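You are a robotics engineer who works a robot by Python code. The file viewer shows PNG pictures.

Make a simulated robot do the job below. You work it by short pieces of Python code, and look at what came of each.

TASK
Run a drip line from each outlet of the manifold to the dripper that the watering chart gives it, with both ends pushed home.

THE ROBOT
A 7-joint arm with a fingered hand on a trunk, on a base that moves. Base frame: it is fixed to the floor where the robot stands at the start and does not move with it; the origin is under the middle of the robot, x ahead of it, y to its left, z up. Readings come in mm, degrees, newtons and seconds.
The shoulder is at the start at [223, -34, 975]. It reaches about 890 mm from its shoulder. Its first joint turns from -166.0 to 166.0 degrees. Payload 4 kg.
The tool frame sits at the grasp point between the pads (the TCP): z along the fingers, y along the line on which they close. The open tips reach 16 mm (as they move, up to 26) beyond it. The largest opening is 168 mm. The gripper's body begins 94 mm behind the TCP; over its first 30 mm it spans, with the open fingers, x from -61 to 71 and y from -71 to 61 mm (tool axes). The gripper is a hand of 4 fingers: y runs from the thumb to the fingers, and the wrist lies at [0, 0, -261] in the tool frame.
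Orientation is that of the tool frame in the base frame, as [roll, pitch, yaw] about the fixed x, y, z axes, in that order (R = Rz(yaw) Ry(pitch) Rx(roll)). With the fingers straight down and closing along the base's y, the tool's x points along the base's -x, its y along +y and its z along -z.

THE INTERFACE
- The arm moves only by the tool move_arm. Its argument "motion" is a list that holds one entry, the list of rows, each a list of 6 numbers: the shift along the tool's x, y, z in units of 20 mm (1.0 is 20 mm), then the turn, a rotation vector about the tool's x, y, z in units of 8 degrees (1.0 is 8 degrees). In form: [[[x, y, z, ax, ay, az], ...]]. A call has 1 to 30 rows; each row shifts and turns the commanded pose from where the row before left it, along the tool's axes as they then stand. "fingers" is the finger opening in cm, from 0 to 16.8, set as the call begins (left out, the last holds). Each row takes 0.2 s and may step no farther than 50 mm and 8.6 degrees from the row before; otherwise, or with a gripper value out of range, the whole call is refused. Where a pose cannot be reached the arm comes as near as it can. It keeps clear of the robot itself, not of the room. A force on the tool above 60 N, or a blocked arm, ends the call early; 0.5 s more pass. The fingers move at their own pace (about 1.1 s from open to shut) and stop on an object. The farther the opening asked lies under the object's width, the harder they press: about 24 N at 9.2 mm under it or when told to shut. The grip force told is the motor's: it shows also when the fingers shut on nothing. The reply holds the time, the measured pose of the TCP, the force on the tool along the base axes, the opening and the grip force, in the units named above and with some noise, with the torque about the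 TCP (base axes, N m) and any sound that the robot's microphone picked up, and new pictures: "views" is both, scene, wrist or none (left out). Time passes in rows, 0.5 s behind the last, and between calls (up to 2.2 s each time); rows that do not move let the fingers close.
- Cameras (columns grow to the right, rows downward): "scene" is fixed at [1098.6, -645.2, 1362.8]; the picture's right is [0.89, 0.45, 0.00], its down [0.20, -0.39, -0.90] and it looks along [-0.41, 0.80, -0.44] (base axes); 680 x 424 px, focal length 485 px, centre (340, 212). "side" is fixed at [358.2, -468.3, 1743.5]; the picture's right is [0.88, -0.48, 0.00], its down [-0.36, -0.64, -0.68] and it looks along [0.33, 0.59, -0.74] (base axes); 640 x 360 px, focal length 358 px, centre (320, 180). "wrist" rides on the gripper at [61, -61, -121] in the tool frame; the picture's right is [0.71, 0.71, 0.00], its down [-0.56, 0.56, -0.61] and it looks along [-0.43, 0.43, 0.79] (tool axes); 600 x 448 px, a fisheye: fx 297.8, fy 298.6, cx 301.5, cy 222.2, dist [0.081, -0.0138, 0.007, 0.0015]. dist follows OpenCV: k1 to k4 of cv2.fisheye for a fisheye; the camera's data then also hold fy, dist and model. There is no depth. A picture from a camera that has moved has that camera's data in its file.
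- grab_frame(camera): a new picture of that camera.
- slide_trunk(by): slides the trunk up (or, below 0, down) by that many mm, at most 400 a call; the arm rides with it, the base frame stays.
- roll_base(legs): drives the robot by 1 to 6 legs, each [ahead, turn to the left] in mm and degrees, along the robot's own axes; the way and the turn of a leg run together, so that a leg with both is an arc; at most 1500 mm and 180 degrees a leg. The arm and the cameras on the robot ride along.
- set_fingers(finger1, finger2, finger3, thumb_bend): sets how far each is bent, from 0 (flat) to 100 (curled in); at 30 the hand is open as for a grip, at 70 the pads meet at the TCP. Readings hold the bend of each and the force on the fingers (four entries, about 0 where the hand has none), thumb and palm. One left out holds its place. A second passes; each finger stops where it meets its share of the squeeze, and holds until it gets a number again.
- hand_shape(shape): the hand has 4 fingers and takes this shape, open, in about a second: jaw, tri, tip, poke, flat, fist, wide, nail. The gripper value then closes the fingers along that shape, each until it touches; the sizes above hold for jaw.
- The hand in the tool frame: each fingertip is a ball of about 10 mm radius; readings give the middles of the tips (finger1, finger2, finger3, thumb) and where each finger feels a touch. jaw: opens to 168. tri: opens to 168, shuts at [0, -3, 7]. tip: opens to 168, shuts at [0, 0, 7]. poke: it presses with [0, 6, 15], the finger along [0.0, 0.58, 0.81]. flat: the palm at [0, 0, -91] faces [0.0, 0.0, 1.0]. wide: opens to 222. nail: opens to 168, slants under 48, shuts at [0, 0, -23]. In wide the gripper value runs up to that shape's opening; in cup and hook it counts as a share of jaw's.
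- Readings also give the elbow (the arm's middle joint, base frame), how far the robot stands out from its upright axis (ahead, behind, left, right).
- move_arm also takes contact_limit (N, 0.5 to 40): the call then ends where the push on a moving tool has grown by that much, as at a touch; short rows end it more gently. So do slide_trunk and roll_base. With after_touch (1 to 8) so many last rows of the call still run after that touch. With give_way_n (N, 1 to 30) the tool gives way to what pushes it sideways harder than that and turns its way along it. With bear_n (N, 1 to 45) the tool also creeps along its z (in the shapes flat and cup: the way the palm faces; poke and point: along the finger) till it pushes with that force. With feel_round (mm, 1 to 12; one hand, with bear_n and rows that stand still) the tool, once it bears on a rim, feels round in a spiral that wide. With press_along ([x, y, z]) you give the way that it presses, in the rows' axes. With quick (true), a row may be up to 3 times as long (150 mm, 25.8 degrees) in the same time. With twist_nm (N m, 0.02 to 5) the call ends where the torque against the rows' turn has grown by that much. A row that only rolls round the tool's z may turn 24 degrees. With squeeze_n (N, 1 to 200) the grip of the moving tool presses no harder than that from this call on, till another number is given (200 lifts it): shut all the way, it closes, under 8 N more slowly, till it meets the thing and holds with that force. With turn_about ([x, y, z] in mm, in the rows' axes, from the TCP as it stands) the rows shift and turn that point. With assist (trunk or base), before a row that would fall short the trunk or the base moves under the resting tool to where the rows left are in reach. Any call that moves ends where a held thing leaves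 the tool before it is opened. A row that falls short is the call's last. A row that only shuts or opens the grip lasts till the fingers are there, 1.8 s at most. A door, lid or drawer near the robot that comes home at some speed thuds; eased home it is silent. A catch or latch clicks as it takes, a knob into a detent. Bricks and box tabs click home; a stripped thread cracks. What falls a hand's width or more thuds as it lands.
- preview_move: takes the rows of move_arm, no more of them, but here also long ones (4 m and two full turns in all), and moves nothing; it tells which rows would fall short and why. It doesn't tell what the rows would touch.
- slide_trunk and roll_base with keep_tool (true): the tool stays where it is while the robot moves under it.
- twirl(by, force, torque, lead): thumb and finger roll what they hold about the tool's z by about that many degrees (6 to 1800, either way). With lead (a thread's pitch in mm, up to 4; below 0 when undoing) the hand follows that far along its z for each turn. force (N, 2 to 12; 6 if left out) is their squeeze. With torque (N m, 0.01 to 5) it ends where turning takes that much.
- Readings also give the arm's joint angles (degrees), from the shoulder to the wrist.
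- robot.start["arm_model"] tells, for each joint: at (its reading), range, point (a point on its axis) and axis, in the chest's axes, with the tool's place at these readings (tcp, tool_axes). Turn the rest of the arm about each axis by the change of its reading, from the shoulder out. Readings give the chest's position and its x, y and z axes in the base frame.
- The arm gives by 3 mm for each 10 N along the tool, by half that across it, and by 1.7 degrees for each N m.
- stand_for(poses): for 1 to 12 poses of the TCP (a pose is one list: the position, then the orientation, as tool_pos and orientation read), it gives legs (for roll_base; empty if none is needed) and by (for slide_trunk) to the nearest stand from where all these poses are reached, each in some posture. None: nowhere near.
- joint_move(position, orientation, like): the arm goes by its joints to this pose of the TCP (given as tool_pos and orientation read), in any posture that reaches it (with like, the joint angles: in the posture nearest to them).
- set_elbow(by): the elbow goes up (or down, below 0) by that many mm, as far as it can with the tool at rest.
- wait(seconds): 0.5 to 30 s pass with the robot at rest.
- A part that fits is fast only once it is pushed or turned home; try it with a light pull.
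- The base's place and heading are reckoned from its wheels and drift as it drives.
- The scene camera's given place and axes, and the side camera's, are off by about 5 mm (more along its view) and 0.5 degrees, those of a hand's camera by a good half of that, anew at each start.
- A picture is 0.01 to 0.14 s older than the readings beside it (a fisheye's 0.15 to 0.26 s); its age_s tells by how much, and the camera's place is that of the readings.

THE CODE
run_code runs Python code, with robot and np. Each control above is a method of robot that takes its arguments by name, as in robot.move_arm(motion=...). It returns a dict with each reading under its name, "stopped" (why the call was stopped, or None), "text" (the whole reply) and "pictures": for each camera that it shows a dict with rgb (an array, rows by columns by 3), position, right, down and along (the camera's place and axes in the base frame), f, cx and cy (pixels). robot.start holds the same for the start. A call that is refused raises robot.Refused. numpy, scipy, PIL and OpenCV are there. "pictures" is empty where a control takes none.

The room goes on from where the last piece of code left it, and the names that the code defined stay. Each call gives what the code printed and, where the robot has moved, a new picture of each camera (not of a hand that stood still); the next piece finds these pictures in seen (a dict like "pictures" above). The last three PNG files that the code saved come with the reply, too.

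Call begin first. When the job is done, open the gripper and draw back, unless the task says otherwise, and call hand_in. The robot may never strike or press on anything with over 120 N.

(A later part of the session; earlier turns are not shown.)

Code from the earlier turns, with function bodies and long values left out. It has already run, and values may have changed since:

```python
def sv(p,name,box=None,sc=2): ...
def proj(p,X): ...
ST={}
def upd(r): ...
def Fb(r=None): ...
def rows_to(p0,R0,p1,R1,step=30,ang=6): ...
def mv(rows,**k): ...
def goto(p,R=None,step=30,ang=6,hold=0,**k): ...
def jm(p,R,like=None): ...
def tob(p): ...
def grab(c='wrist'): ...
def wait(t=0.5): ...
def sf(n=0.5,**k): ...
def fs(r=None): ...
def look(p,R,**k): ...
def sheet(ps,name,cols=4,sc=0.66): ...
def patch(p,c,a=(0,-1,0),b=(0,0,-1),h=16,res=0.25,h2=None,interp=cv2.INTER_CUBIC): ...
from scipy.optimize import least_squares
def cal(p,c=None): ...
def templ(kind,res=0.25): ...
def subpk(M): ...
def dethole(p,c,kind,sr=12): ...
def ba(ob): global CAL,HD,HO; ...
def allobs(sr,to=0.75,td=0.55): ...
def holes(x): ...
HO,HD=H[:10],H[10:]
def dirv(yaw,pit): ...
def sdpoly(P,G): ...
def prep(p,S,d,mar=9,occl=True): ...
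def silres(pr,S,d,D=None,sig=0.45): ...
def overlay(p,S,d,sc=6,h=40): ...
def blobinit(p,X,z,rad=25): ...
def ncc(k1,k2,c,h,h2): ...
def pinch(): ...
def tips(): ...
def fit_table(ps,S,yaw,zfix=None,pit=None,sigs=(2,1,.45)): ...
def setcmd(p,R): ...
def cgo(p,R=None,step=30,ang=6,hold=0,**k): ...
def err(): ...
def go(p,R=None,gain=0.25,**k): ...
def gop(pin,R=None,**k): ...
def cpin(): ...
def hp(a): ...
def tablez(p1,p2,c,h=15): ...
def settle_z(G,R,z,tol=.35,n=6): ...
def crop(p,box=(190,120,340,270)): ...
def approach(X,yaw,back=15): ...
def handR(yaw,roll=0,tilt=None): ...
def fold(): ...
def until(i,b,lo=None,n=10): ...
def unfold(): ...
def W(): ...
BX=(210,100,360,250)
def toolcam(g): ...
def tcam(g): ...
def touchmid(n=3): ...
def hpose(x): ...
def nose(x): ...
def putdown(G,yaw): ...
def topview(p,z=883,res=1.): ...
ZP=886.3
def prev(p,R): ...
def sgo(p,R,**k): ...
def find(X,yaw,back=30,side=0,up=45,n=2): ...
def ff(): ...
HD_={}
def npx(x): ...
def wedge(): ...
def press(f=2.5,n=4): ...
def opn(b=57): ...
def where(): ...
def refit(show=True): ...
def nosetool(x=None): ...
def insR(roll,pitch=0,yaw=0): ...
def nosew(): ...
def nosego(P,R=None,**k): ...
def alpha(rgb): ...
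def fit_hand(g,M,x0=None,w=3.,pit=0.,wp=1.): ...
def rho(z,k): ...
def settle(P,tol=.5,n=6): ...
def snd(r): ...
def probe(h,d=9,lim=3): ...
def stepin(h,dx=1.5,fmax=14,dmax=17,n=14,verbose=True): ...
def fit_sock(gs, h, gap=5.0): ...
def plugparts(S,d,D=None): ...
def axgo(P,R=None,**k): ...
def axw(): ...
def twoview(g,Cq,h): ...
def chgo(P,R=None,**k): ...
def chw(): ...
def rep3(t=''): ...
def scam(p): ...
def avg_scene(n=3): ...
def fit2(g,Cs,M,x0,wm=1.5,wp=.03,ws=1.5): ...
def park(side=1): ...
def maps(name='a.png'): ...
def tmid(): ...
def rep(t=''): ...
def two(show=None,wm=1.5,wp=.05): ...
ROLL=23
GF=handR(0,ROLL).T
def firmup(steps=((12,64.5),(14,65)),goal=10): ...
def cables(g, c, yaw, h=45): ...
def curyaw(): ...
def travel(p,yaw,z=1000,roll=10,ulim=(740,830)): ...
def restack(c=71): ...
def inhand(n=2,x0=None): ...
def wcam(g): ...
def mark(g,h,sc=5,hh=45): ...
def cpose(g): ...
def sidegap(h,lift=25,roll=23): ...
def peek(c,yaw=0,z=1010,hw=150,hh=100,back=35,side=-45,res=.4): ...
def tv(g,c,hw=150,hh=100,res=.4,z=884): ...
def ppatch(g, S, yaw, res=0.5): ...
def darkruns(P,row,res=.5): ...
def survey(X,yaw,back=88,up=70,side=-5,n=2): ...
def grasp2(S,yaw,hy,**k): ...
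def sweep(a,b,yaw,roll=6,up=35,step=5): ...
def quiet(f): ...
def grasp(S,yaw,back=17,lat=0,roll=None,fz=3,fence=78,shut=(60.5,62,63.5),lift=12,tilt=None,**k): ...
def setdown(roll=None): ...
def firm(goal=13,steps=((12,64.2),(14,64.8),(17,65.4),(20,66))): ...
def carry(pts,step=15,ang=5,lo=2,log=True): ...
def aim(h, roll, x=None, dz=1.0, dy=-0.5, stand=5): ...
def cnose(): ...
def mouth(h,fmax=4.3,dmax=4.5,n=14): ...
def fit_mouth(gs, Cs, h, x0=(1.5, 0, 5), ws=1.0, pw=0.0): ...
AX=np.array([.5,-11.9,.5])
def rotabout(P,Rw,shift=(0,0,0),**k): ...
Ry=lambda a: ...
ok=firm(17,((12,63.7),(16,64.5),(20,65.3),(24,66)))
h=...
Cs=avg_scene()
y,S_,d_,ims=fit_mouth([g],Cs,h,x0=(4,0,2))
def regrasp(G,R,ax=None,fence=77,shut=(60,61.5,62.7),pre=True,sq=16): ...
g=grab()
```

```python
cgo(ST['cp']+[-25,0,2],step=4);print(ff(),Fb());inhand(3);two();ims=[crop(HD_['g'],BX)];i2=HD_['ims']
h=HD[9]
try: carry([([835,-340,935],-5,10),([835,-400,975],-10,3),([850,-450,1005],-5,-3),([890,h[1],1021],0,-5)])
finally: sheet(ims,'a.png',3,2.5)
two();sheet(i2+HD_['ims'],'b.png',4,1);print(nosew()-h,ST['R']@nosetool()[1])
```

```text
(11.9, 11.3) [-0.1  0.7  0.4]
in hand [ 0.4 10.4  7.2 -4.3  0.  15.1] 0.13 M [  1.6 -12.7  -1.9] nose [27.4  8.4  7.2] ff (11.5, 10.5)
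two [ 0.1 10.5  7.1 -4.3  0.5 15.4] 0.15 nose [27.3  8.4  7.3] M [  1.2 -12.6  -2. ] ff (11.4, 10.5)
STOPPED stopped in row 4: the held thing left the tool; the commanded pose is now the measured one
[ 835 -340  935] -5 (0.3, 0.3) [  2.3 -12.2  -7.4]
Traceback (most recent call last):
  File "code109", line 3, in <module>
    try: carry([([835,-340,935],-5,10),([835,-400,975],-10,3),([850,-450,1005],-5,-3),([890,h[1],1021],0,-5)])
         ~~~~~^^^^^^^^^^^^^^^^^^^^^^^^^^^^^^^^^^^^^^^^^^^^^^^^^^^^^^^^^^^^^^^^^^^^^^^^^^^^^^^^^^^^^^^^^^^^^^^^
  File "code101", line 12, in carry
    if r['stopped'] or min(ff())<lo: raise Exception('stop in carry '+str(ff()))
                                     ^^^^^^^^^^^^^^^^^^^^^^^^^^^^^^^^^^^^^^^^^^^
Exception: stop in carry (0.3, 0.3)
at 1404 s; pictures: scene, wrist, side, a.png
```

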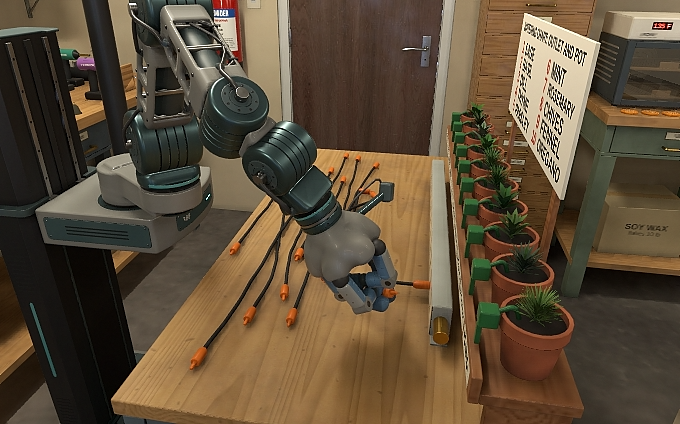

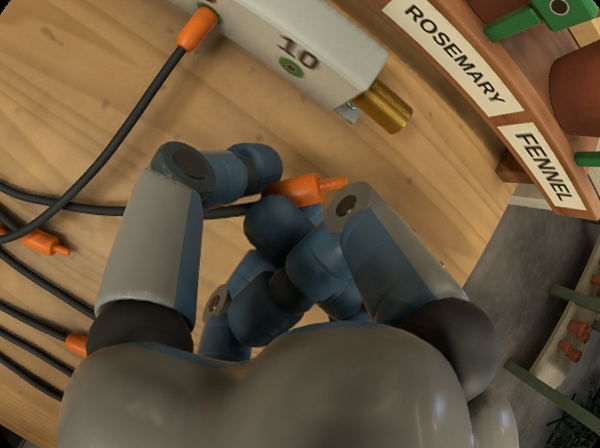

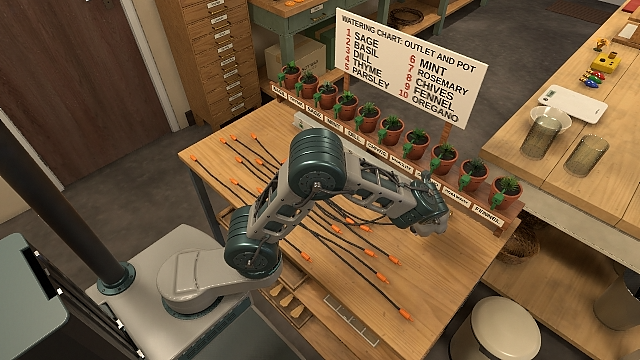

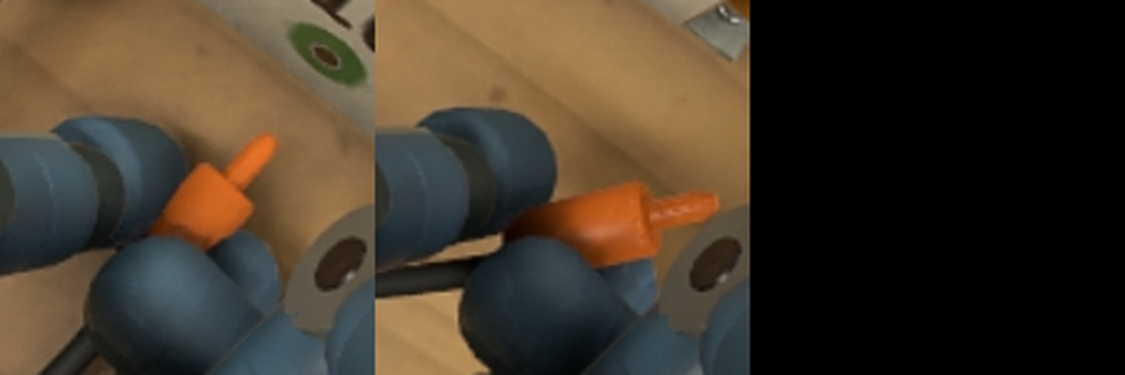

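```python
setcmd(ST['p'],ST['R']);c=cpin();print(c)
sgo([825,-365,905],handR(-35,15),step=8,ang=4);ims=[crop(grab(),BX)];rep3()
for b in (66.5,68,69.5,71,72.5):
    upd(robot.set_fingers(thumb_bend=b));rep3(str(b));ims.append(crop(grab(),BX))
    if ff()[1]>11: break
for i in range(2): wait(2);rep3();ims.append(crop(grab(),BX))
sheet(ims,'a.png',4,2.2)
C=scam(grab('scene'));uv=proj(C,pinch()).astype(int);sv(C,'b.png',(uv[0]-45,uv[1]-35,uv[0]+45,uv[1]+35),8)
```

```text
[ 836.7 -340.1  932.8]
STOPPED stopped in row 4: the held thing left the tool; the commanded pose is now the measured one
 F [ 0.4 -0.1 -0.8] [88.0, 77.0, 65.0] ff [0.  0.4 0.2] tips [[0.6, -17.5, -26.1], [3.2, 0.3, -3.9], [-0.2, -19.6, 7.1]] touch [None, None, None]
66.5 F [ 0.1 -0.2  0.1] [88.0, 77.0, 66.0] ff [0.  1.  1.1] tips [[0.6, -17.5, -26.1], [3.6, -0.1, -4.0], [0.1, -16.5, 6.0]] touch [None, [3.3, -5.7, -9.9], [0.7, -16.4, -7.7]]
68 F [-0.6  0.1  0.1] [87.0, 77.0, 69.0] ff [0.1 3.3 2.3] tips [[0.0, -16.0, -25.6], [2.9, -0.1, -3.9], [0.4, -16.6, 10.0]] touch [None, [2.5, -5.7, -8.6], [0.2, -17.2, -7.2]]
69.5 F [-0.2  0.1  0. ] [87.0, 77.0, 68.0] ff [0.  4.4 4.2] tips [[0.2, -16.1, -26.7], [4.4, 0.0, -3.8], [-0.1, -13.9, 6.7]] touch [None, [2.0, -6.9, -6.9], [1.1, -14.7, -6.6]]
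71 F [ 0.1  0.3 -0.2] [87.0, 77.0, 70.0] ff [0.  3.6 3.1] tips [[0.3, -15.9, -26.1], [2.9, -0.1, -4.1], [0.6, -14.2, 9.7]] touch [None, [2.0, -5.5, -7.8], [0.6, -15.8, -6.7]]
72.5 F [ 0.1 -0.1  0.1] [87.0, 77.0, 69.0] ff [0.1 5.4 5.8] tips [[0.3, -15.9, -26.1], [3.9, 0.8, -3.2], [-0.3, -13.3, 8.6]] touch [None, [3.2, -5.7, -3.2], [0.8, -12.8, -4.1]]
 F [-0.   0.2 -0. ] [87.0, 77.0, 69.0] ff [0.1 5.4 5.4] tips [[0.3, -15.9, -26.1], [3.9, 0.8, -3.2], [-0.3, -13.3, 8.6]] touch [None, [2.1, -5.8, -3.3], [1.0, -12.6, -4.1]]
 F [0.  0.3 0.1] [87.0, 77.0, 69.0] ff [0.  5.3 5.4] tips [[0.3, -15.9, -26.1], [3.9, 0.8, -3.2], [-0.3, -13.3, 8.6]] touch [None, [2.0, -5.8, -3.9], [0.8, -12.2, -4.3]]
at 1415 s; pictures: scene, wrist, side, a.png, b.png
```

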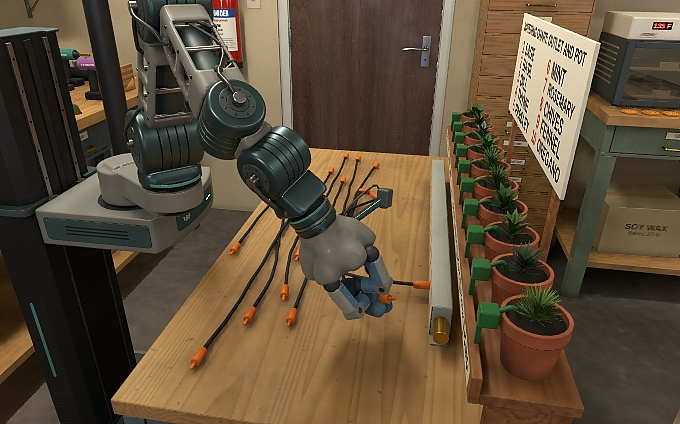

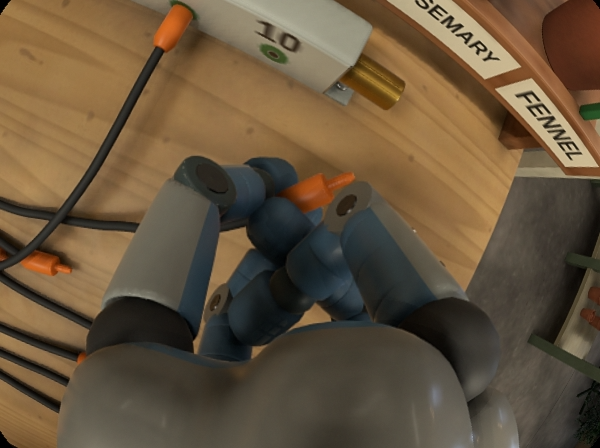

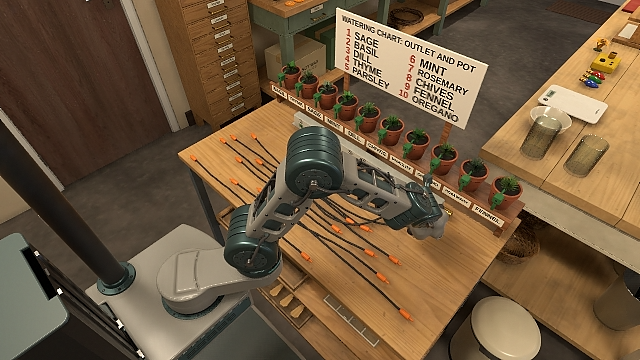

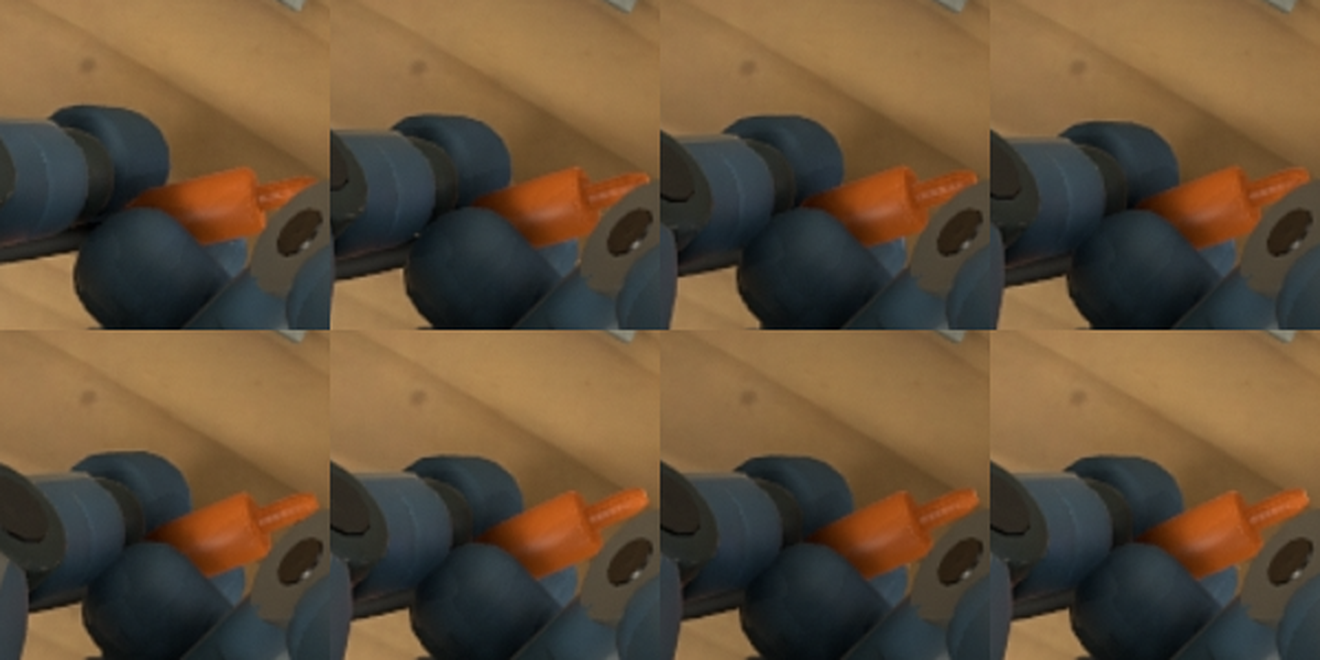

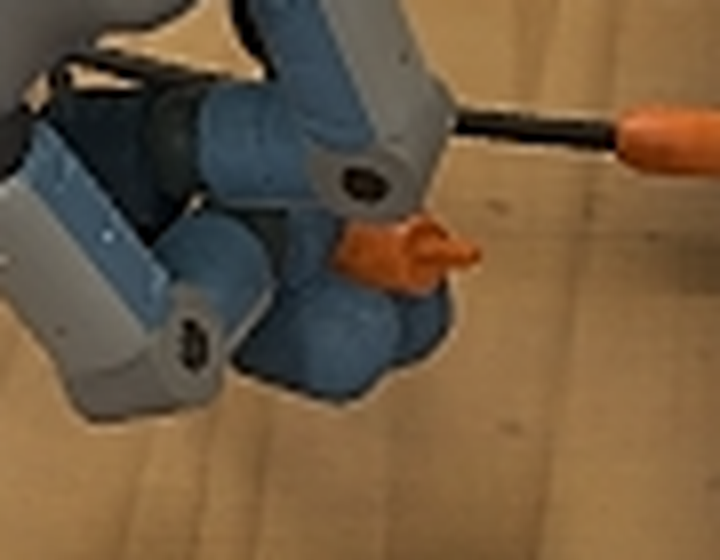

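```python
setcmd(ST['p'],ST['R'])
for i in range(3):
    r=gop([820,-400,900],handR(-55,20),step=10,ang=4)
    if not r['stopped']: break
    setcmd(ST['p'],ST['R'])
opn(55);wait(.5);go(ST['cp']+[0,0,45],step=8);Cs=grab('scene')
print(blobinit(scam(Cs),np.array([820,-410,ZP]),ZP,70))
b=blobinit(scam(Cs),np.array([820,-410,ZP]),ZP,70)
```

```text
(np.float64(3.1754884707712923), array([ 821.9, -412.6,  886.3]), np.int32(141))
at 1421 s; pictures: scene, wrist, side
```

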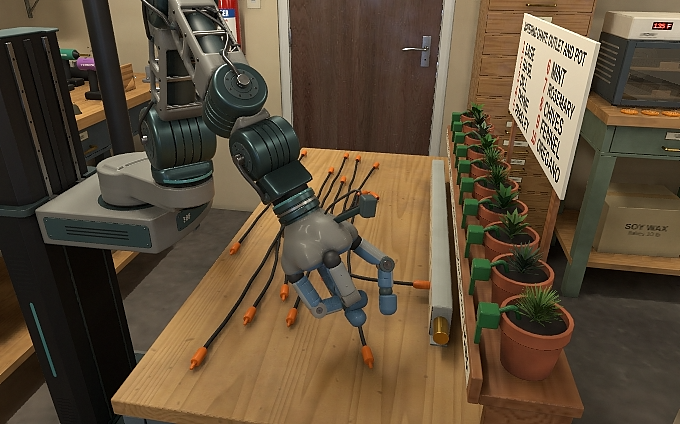

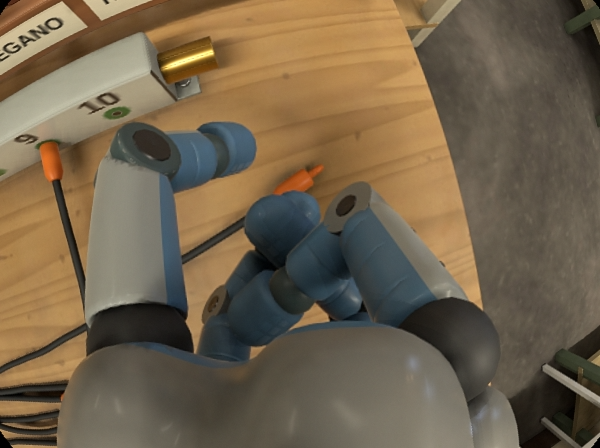

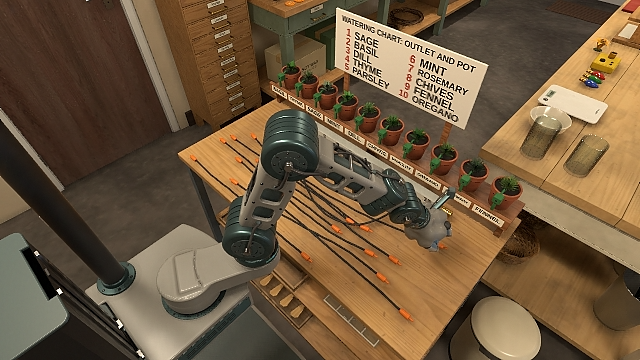

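```python
def Mavg(n=4):
    o=[]
    for i in range(n):
        r=wait(.5);tc=r.get('touch')
        if tc and tc[2] and tc[3]: o.append(np.r_[tc[2],tc[3]])
    return np.mean(o,0) if o else None
def grasp(S,yaw,back=17,lat=0,roll=None,fz=3,fence=77,shut=(60.5,62,63.5),lift=12,tilt=None,sq=14,**k):
    roll=ROLL if roll is None else roll
    R=handR(yaw,roll,tilt);d=dirv(yaw,0);G=S-back*d+lat*np.array([-d[1],d[0],0])
    sgo([G[0],G[1],915],R,squeeze_n=sq)
    upd(robot.set_fingers(finger3=fence,thumb_bend=57));t0=tips()[2]
    sgo([G[0],G[1],898],R)
    quiet(lambda:gop([G[0],G[1],884],R,step=2,contact_limit=2,gain=0));wait(.5)
    press(fz);a=(Fb()[2].round(1),ff(),W()[:,2].round(1))
    if W()[0,2]>892.5 or ff()[0]<.5: print('too high',a);where();go(ST['cp']+[0,0,25]);return False
    for b in shut: upd(robot.set_fingers(thumb_bend=b))
    b_=(Fb()[2].round(1),ff(),W()[:,2].round(1))
    r=go(ST['cp']+[0,0,lift],gain=0,step=4);wait(.5);print('fence0',t0,'down',*a,'shut',*b_,'up',ff(),tips()[2:].tolist(),ST['r']['bend'])
    if min(ff())<1.5: print('no hold');return False
    return True
X=np.array([824,-423.]);yw=-75
for kw in (dict(roll=26,fence=76),dict(roll=29,fence=76),dict(roll=29,fence=77.5),dict(roll=30,fence=74.5)):
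    X,yw=quiet(lambda:find(X,yw,n=2));print(kw,X,yw)
    if grasp(X,yw,lift=7,**kw):
        print('   light',Mavg(3),ff());upd(robot.set_fingers(thumb_bend=64.6));print('   firm',Mavg(3),ff());wait(3);print('   later',Mavg(3),ff())
    setdown()
```

```text
{'roll': 26, 'fence': 76} [ 824.7 -425.2  886.3] -71.9834342996414
fence0 [ 1.5  0.1 -2.9] down 2.9 (2.5, 0.0) [890.3 898.7] shut 2.9 (6.2, 8.6) [892.2 892.6] up (0.1, 0.5) [[1.6, 0.1, -1.5], [-0.6, -24.3, 7.5]] [100.0, 88.0, 76.0, 63.0]
no hold
STOPPED stopped in row 1: the held thing left the tool; the commanded pose is now the measured one
{'roll': 29, 'fence': 76} [ 822.6 -427.5  886.3] -74.23279194853308
fence0 [ 1.9  0.1 -1.4] down 3.2 (3.6, 0.0) [890.1 901.6] shut 4.2 (2.7, 2.7) [891.4 895.2] up (5.5, 4.7) [[1.1, -0.4, -0.9], [0.4, -25.0, 6.2]] [100.0, 88.0, 75.0, 62.0]
   light [ -2.8  -5.8   6.1  -1.3 -17.8   8.2] (5.5, 4.8)
   firm None (2.9, 0.1)
   later None (2.7, 0.0)
{'roll': 29, 'fence': 77.5} [ 819.7 -427.9  886.3] -75.53235851686968
fence0 [ 3.1 -0.1 -4.5] down 3.4 (2.5, 0.1) [891.2 899.7] shut 4.2 (3.5, 2.2) [891.2 893.2] up (4.2, 3.9) [[3.5, 0.3, -4.0], [0.0, -25.8, 7.4]] [100.0, 88.0, 77.0, 62.0]
   light [ -1.5  -5.3   1.9  -0.3 -18.6   6.9] (4.2, 3.8)
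   firm [ -0.9  -5.3   4.2  -0.1 -17.9   8.1] (7.9, 7.6)
   later [ -0.6  -4.9   4.2   0.2 -18.2   8.1] (7.9, 7.5)
{'roll': 30, 'fence': 74.5} [ 819.  -427.4  886.3] -76.78699406338501
fence0 [-1.5 -0.4 -0.5] down 2.6 (2.5, 0.0) [889.4 904.5] shut 3.6 (7.2, 3.7) [890.5 898.9] up (0.1, 0.0) [[-2.1, 0.2, 1.4], [0.5, -24.1, 7.2]] [100.0, 88.0, 74.0, 63.0]
no hold
at 1503 s; pictures: scene, wrist, side
```

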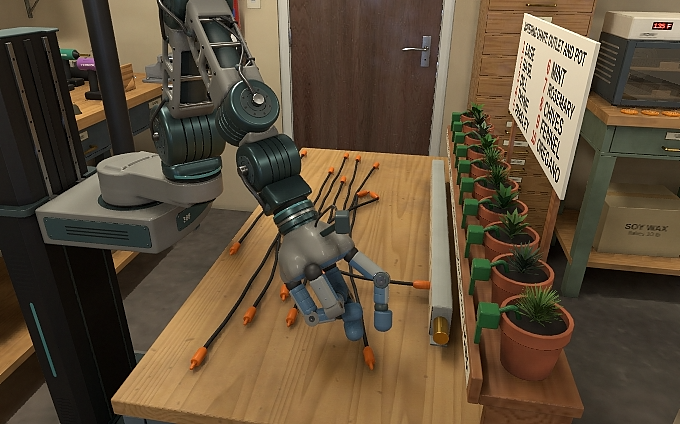

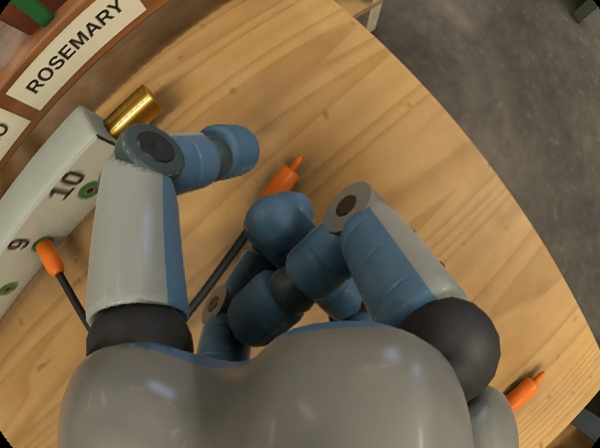

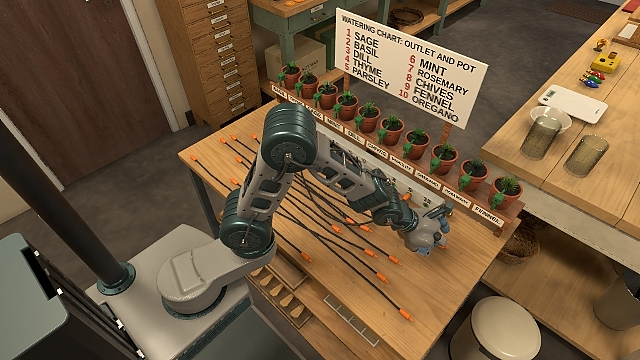

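```python
h=HO[9]
def tomouth(h,roll=23,show=True):
    inhand(3);g=aim(h,roll);ims=[mark(g,h)]
    dep=mouth(h);ims.append(mark(grab(),h));ST['ims']=ims;return dep
def letgo(h,dep,scene=True):
    ST['A0']=cnose();F=Fb()
    cgo(ST['cp']+[min(0,F[0]*.3),0,0],hold=1);opn(57);cgo(ST['cp']+ST['cR']@[0,1.5,0],hold=1);wait(.5)
    g=grab();Cs=avg_scene() if scene else None
    y,S_,d_,ims=fit_mouth([g],Cs,h,x0=(max(dep,1),0,4));print('in mouth',y,'pinch at',S_-17*d_-h);ST['ims']+=ims
    return y,S_,d_
X,yw=quiet(lambda:find(X,yw,n=2));print(X,yw)
if grasp(X,yw,roll=23,fence=78.3):
    carry([([820,-395,912],-55,23),([835,-345,915],-20,23),([858,h[1],906],0,23)],log=False)
    dep=tomouth(h)
    if dep>2 and min(ff())>2: y,S_,d_=letgo(h,dep)
    sheet(ST['ims'],'a.png',4,.75)
```

```text
[ 826.5 -425.5  886.3] -74.76665283435901
fence0 [ 3.4  0.3 -3.8] down 2.3 (2.7, 0.1) [890.2 893.1] shut 8.3 (2.2, 6.3) [892.5 892.1] up (0.0, 0.0) [[3.2, 0.3, -3.9], [1.0, -24.5, 7.5]] [100.0, 88.0, 77.0, 63.0]
no hold
at 1519 s; pictures: scene, wrist, side
```

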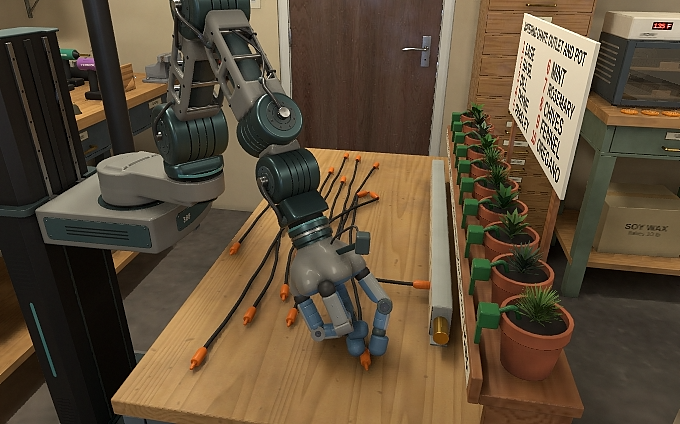

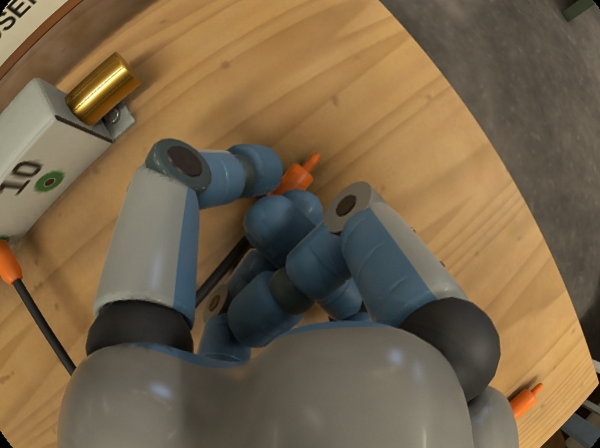

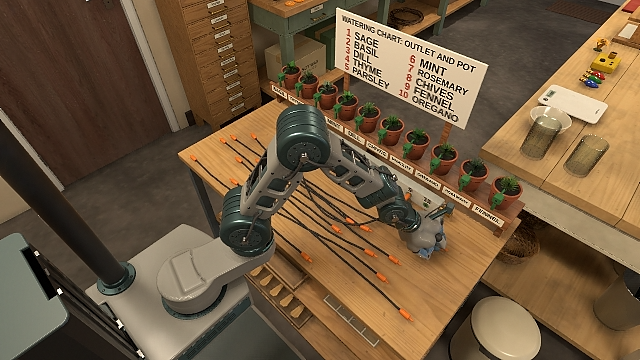

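```python
GL=[]
def pick(X,yw,hy=None,roll=24.5,fence=77.5,n=4,first=False,fmin=5.,**k):
    off=0 if hy is None else hy-yw
    for i in range(n):
        if i or not first: X,yw=quiet(lambda:find(X,yw,n=1))
        G=X-17*dirv(yw,0);y2=yw+off
        ok=grasp(G+17*dirv(y2,0),y2,roll=roll,fence=fence,fz=3.5,shut=(60.5,62.3,63.8),sq=10,lift=8,**k)
        if ok:
            M=Mavg(2);GL.append((roll,fence,ff(),M));print('   hold',M,ff())
            if M is not None and min(ff())>fmin-.4*i and (M[1]+M[4])/2<-11.1: return True
        else: GL.append((roll,fence,None,None))
        if ST['r']['stopped']: setcmd(ST['p'],ST['R'])
        if ok: setdown()
        else: opn(57);go(ST['cp']+[0,0,25])
    return False
opn(57);go(ST['cp']+[0,0,25])
if pick(X,yw):
    carry([([820,-395,912],-55,23),([835,-345,915],-20,23),([858,h[1],906],0,23)],log=False)
    dep=tomouth(h)
    if dep>2 and min(ff())>2: y,S_,d_=letgo(h,dep)
    sheet(ST['ims'],'a.png',4,.75)
```

```text
fence0 [ 2.4  0.  -2.6] down 2.6 (3.4, 0.0) [889.8 895.2] shut 3.7 (4.2, 2.5) [891.1 890.2] up (8.5, 8.3) [[3.7, -0.3, -4.1], [-0.1, -25.4, 8.0]] [100.0, 88.0, 77.0, 63.0]
   hold [  1.7  -5.8   3.   -0.2 -18.5   5.9] (8.5, 8.3)
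in hand [ 3.4 12.8  0.9 -0.9 -0.3 15.1] 0.11 M [  0.9 -12.1   5.2] nose [30.4 12.4  0.8] ff (8.8, 8.3)
   [ 0.  -0.5  1. ] depth -0.2 F [-0.6  1.5  0.1] (7.1, 8.3) []
   [ 1.  -0.5  1. ] depth 0.7 F [-0.7  1.6  0.4] (6.9, 8.5) []
   [2.  0.1 1. ] depth 1.1 F [-2.2  1.7 -0.2] (7.0, 8.7) []
   [3.  0.6 1. ] depth 1.8 F [-2.9  1.3 -0.1] (7.4, 8.6) []
   [4.  1.1 1. ] depth 3.0 F [-2.6  1.1 -0.3] (7.8, 8.4) []
   [5.  1.5 1. ] depth 3.4 F [-4.   0.2 -0.7] (8.8, 8.4) []
   [6.  1.5 0.8] depth 4.3 F [-4.2  0.4 -0.1] (8.6, 8.5) []
   [7.  1.5 0.8] depth 5.5 F [-3.7 -0.1  0.1] (8.5, 8.5) []
in mouth [ 5.9 -1.4  5.7 -4.  -1.3 -1.1  0. ] pinch at [-22.9   0.6  -2.3]
at 1558 s; pictures: scene, wrist, side, a.png
```

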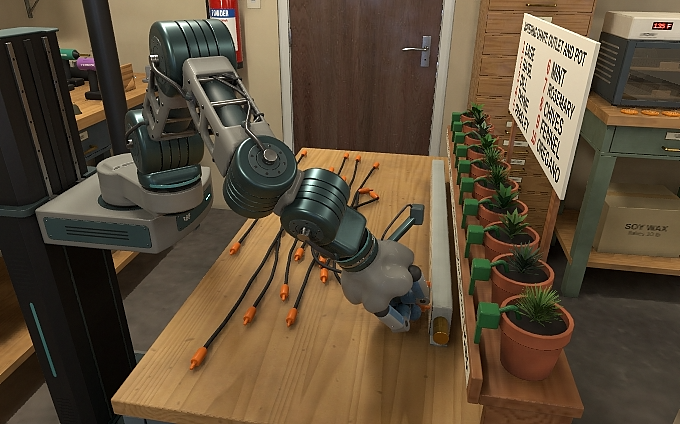

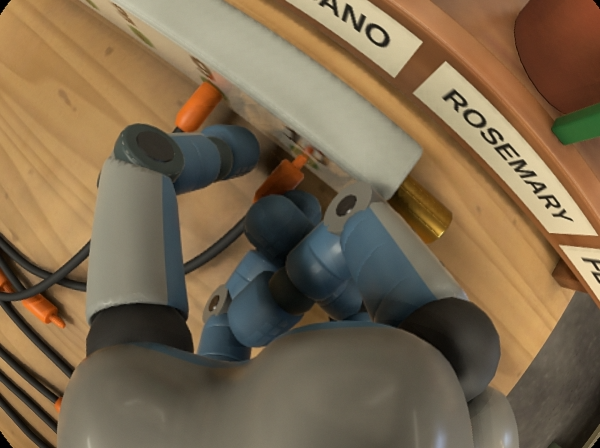

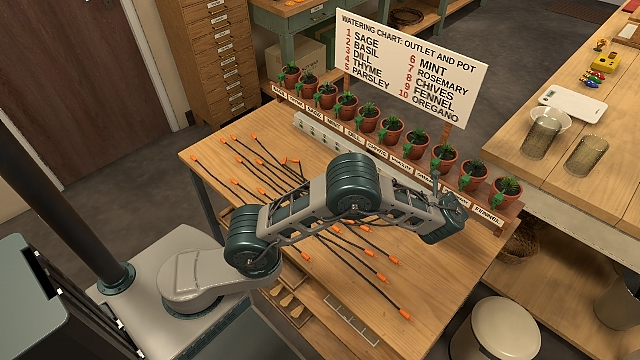

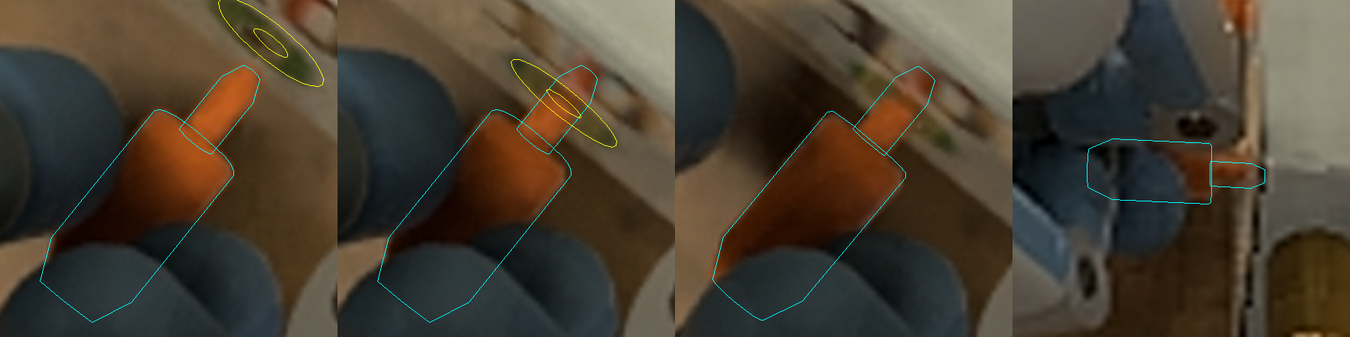

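```python
G=S_-17.5*d_+np.r_[0,(ST['A0']-h)[1:]]
regrasp(G,handR(0,15,34),ax=np.array([.5,-13,.5]),fence=77.5,shut=(60,62,63.5,64.5),pre=False,sq=14)
print(Mavg(4),ff(),tips()[2:])
```

```text
at [-0.8 -1.   0.2] (0.6, 0.1) [ 4.4  0.2 -3.6]
60 F [-0.2 -0.6  0.1] [88.0, 77.0, 60.0] ff [0.  0.6 0.1] tips [[-0.2, -17.4, -26.1], [4.2, -0.6, -4.5], [0.7, -29.9, 5.4]] touch [None, [0.7, -6.8, -7.4], None]
62 F [-0.7 -0.1  0.4] [88.0, 77.0, 63.0] ff [0.1 5.1 5.1] tips [[-0.2, -17.4, -26.1], [3.6, 0.1, -3.6], [-0.8, -25.5, 6.7]] touch [None, [1.6, -7.7, -2.2], [1.7, -20.0, 3.8]]
63.5 F [-1.8  0.6 -0.1] [88.0, 77.0, 63.0] ff [0.1 3.2 3.5] tips [[-0.2, -17.4, -26.1], [3.6, 0.1, -3.6], [-0.8, -25.5, 6.7]] touch [None, [1.8, -7.5, -1.2], [1.6, -20.6, 3.7]]
64.5 F [-2.   1.1  0.1] [88.0, 77.0, 63.0] ff [0.  4.3 5. ] tips [[-0.2, -17.4, -26.1], [4.5, -0.2, -4.3], [0.7, -24.4, 7.9]] touch [None, [2.1, -7.7, -4.4], [1.9, -19.7, 3.1]]
shut F [-1.1  0.8  0. ] [88.0, 77.0, 63.0] ff [ 0.   8.8 10.5] tips [[-0.2, -17.4, -26.1], [4.0, -0.2, -4.4], [0.1, -23.8, 7.1]] touch [None, [-1.0, -7.0, -4.6], [2.0, -18.8, 2.4]]
[  0.1  -6.7  -5.5   1.9 -18.6   2.1] (8.3, 10.6) [[  4.   -0.2  -4.4]
 [  0.1 -24.2   7.3]]
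at 1568 s; pictures: scene, wrist, side
```

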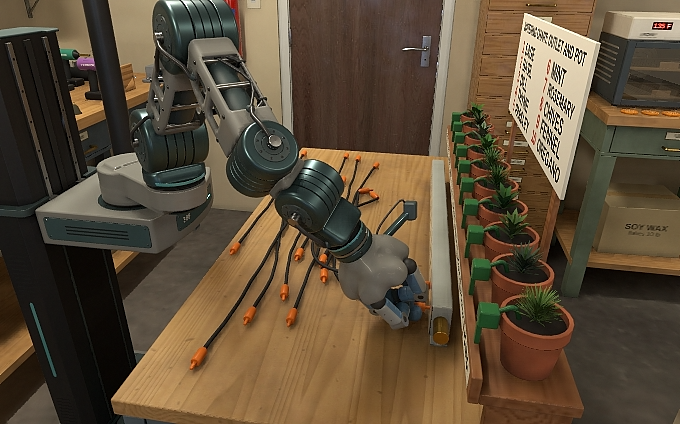

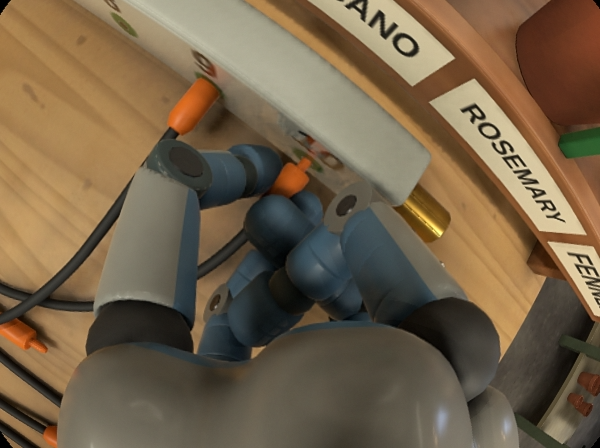

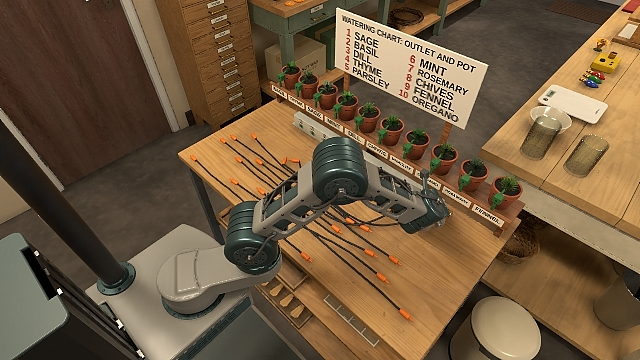

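```python
def redepth(goal=4.7,tol=.7,n=3,shut=(62,63.5,64.6)):
    for i in range(n):
        M=Mavg(4);print('   touch',M,ff(),Fb())
        if M is not None and abs(M[5]-goal)<tol: return True
        dz=goal-M[5];opn(60);cgo(ST['cp']+ST['cR']@[0,1.,0],hold=0);cgo(ST['cp']+ST['cR']@[.5*dz*0,-1.,-dz],hold=1)
        for b in shut: upd(robot.set_fingers(thumb_bend=b))
        wait(1)
    print('   touch',Mavg(4),ff(),Fb());return False
redepth()
```

```text
touch [ -1.1  -7.2  -5.9   2.  -19.4   2.2] (8.4, 10.5) [-1.2  2.4 -0.1]
   touch [  2.   -7.    0.1   0.8 -20.    3.7] (12.4, 12.5) [-1.9  0.7  0.4]
   touch [  2.1  -6.7  -0.8   2.4 -18.9   5.7] (12.2, 12.7) [-2.2  1.1 -0.1]
   touch [  2.   -6.6  -1.1   2.2 -19.8   4.9] (12.9, 13.3) [-2.1  0.7  0.2]
at 1599 s; pictures: scene, wrist, side
```

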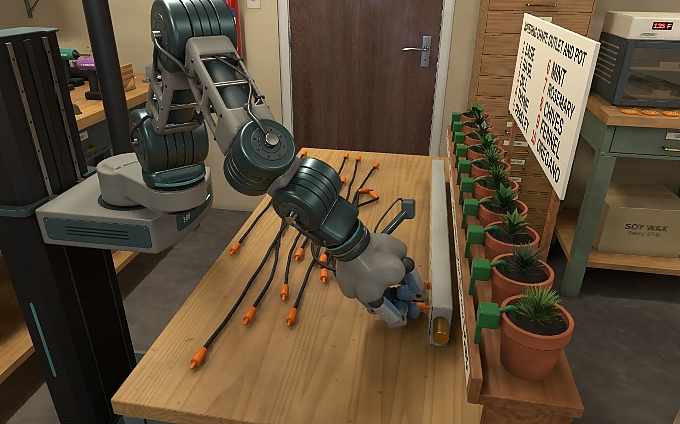

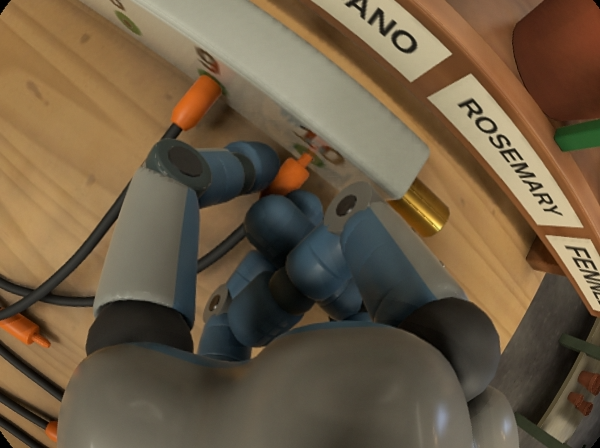

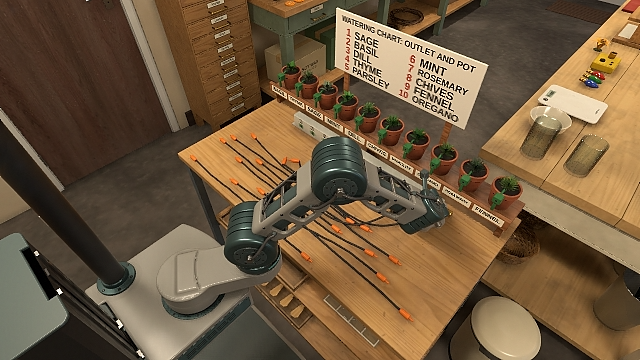

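```python
for i in range(3): cgo(ST['cp']+[-2.5,0,0],hold=2);print(Fb(),ff(),tmid())
cgo(ST['cp']+[-16,0,2],step=5);inhand(2);ims=[crop(HD_['g'],BX)]
h=HD[9]
try: carry([([850,-345,925],-15,12),([845,-400,955],-25,5),([855,-450,1000],-15,-3),([890,h[1],1021],0,-5)])
finally: sheet(ims,'a.png',5,1.8)
two();sheet(HD_['ims'],'b.png',2,1.2);print(nosew()-h,ST['R']@nosetool()[1])
```

```text
[ 2.6  0.  -0.1] (12.7, 12.7) [  2.  -13.6   1.6]
[0.6 0.6 0. ] (13.0, 12.7) [  1.7 -13.2   2.2]
[-0.3 -0.2  0.3] (13.0, 12.7) [  1.7 -13.3   1.7]
in hand [ 2.2 13.   4.2 -2.1 -0.4 16.1] 0.12 M [  1.3 -13.7   2.1] nose [30.2 11.9  4. ] ff (13.1, 12.7)
[ 850 -345  925] -15 (12.4, 12.0) [  1.4 -13.5   1.6]
[ 845 -400  955] -25 (11.7, 12.1) [  1.7 -12.9   2.9]
[ 855 -450 1000] -15 (12.3, 12.0) [  2.2 -12.9   2.1]
[ 890. -470. 1021.] 0 (12.2, 11.8) [  2.2 -13.5   1.9]
two [ 2.8 12.5  3.7 -5.2  2.9 15.1] 0.17 nose [29.7 10.1  5.1] M [  2.1 -13.    2.1] ff (12.0, 11.9)
[-30.3  -4.9   5.4] [ 1.  -0.1  0.1]
at 1613 s; pictures: scene, wrist, side, a.png, b.png
```

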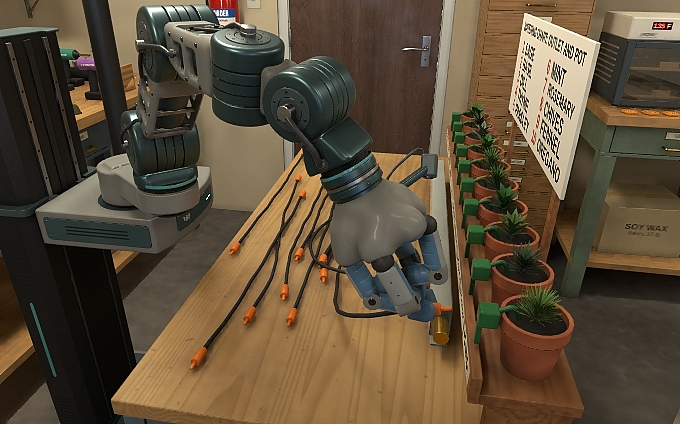

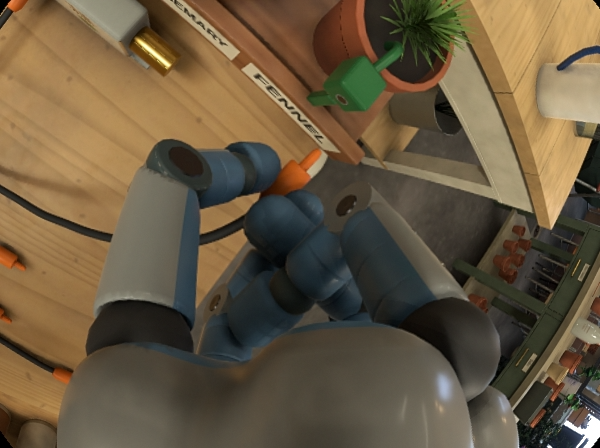

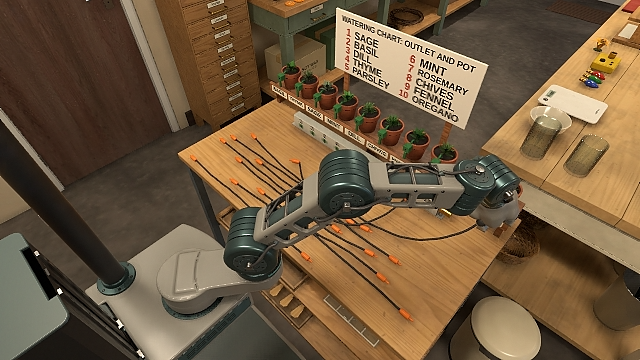

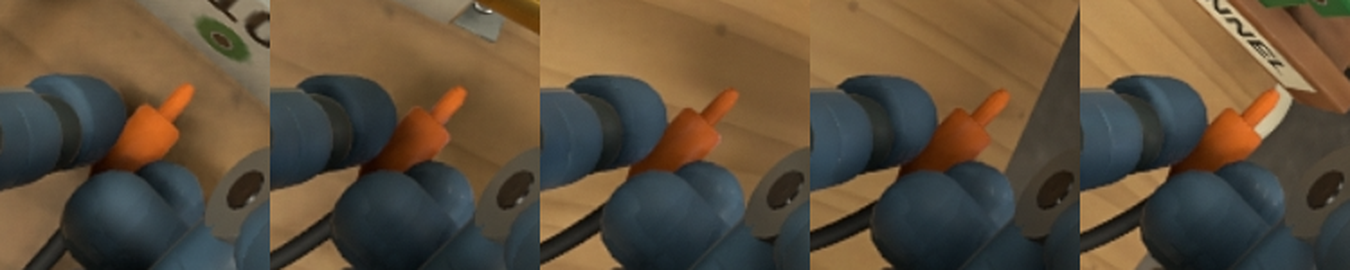

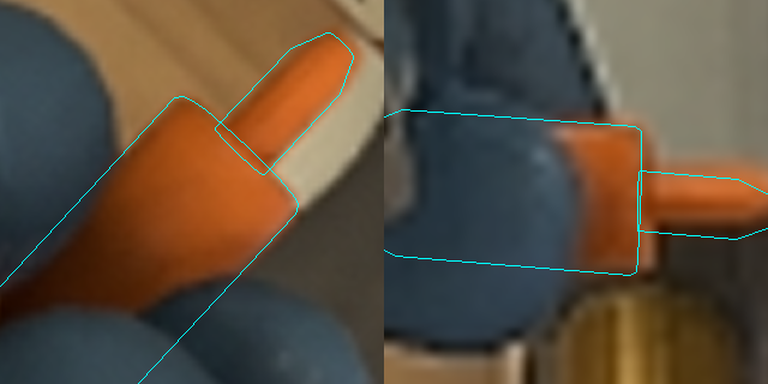

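```python
def shifted(c,s_): return {**c,'cx':c['cx']+s_[0],'cy':c['cy']+s_[1]}
def fit3(g,Cs,M,x0,wm=1.5,wp=.02,ws=1.5,wsh=.5,p0=3.):
    c=tcam(g);m=GF.T@M;x=np.r_[x0,0,0];x[0]=m[0];tp,tR=g['tp'],g['tR'];sc_=scam(Cs) if Cs else None
    def wpose(z): S_,d=hpose(z);return tp+tR@S_,tR@d
    for sig in(1.5,.8,.45,.45):
        pr=prep(c,*hpose(x),8 if sig>1 else 5)
        if Cs:
            S_,d=wpose(x);s2=shifted(sc_,x[6:]);p2=prep(s2,S_,d,5 if sig>1 else 3)
            a=proj(s2,S_-3*d);dd=proj(s2,S_+5*d)-a;k=(p2[1]-a)@dd>0;G2,a2=p2[1][k],p2[2][k]
        def f(y):
            z=np.r_[x[0],y];o=[silres(pr,*hpose(z),None,sig)]
            if Cs: o.append(ws*silres((shifted(sc_,z[6:]),G2,a2),*wpose(z),None,min(sig,1)*.8))
            return np.r_[np.concatenate(o),z[6:]*wsh,(z[1]-m[1])*.3,(z[2]-m[2])*wm,(z[4]-p0)*wp]
        o=least_squares(f,x[1:],loss=lambda z:rho(z,5),f_scale=.3);x[1:]=o.x
    ims=[overlay(c,*hpose(x),6,32)]+([overlay(shifted(sc_,x[6:]),*wpose(x),8,24)] if Cs else [])
    return x[:6],x[6:],np.sqrt(np.mean(o.fun[:-5]**2)),ims
M=touchmid(3);g=grab();Cs=avg_scene();print(ff(),M)
xa,sh,e,ia=fit3(g,None,M,HD_['x']);print('wrist only',xa,nose(xa),e)
xb,sh,e,ib=fit3(g,Cs,M,HD_['x']);print('both',xb,sh,nose(xb),e);HD_.update(x=xb,M=M,g=g)
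print(dethole(wcam(g),h,'d',6),dethole(cal(g),h,'d',6),h)
sheet(ia+ib,'a.png',3,1.15)
```

```text
(12.1, 11.8) [  2.2 -13.    1.9]
wrist only [ 2.9 12.4  4.2 -4.2  2.  15. ] [29.7 10.4  5.1] 0.14754893870834207
both [ 2.9 12.4  4.1 -4.6  5.9 15.1] [ 0.2 -0.1] [29.7 10.2  6.9] 0.17093781619237206
None None [ 947.5 -469.9 1017.7]
at 1618 s; pictures: scene, wrist, side, a.png
```

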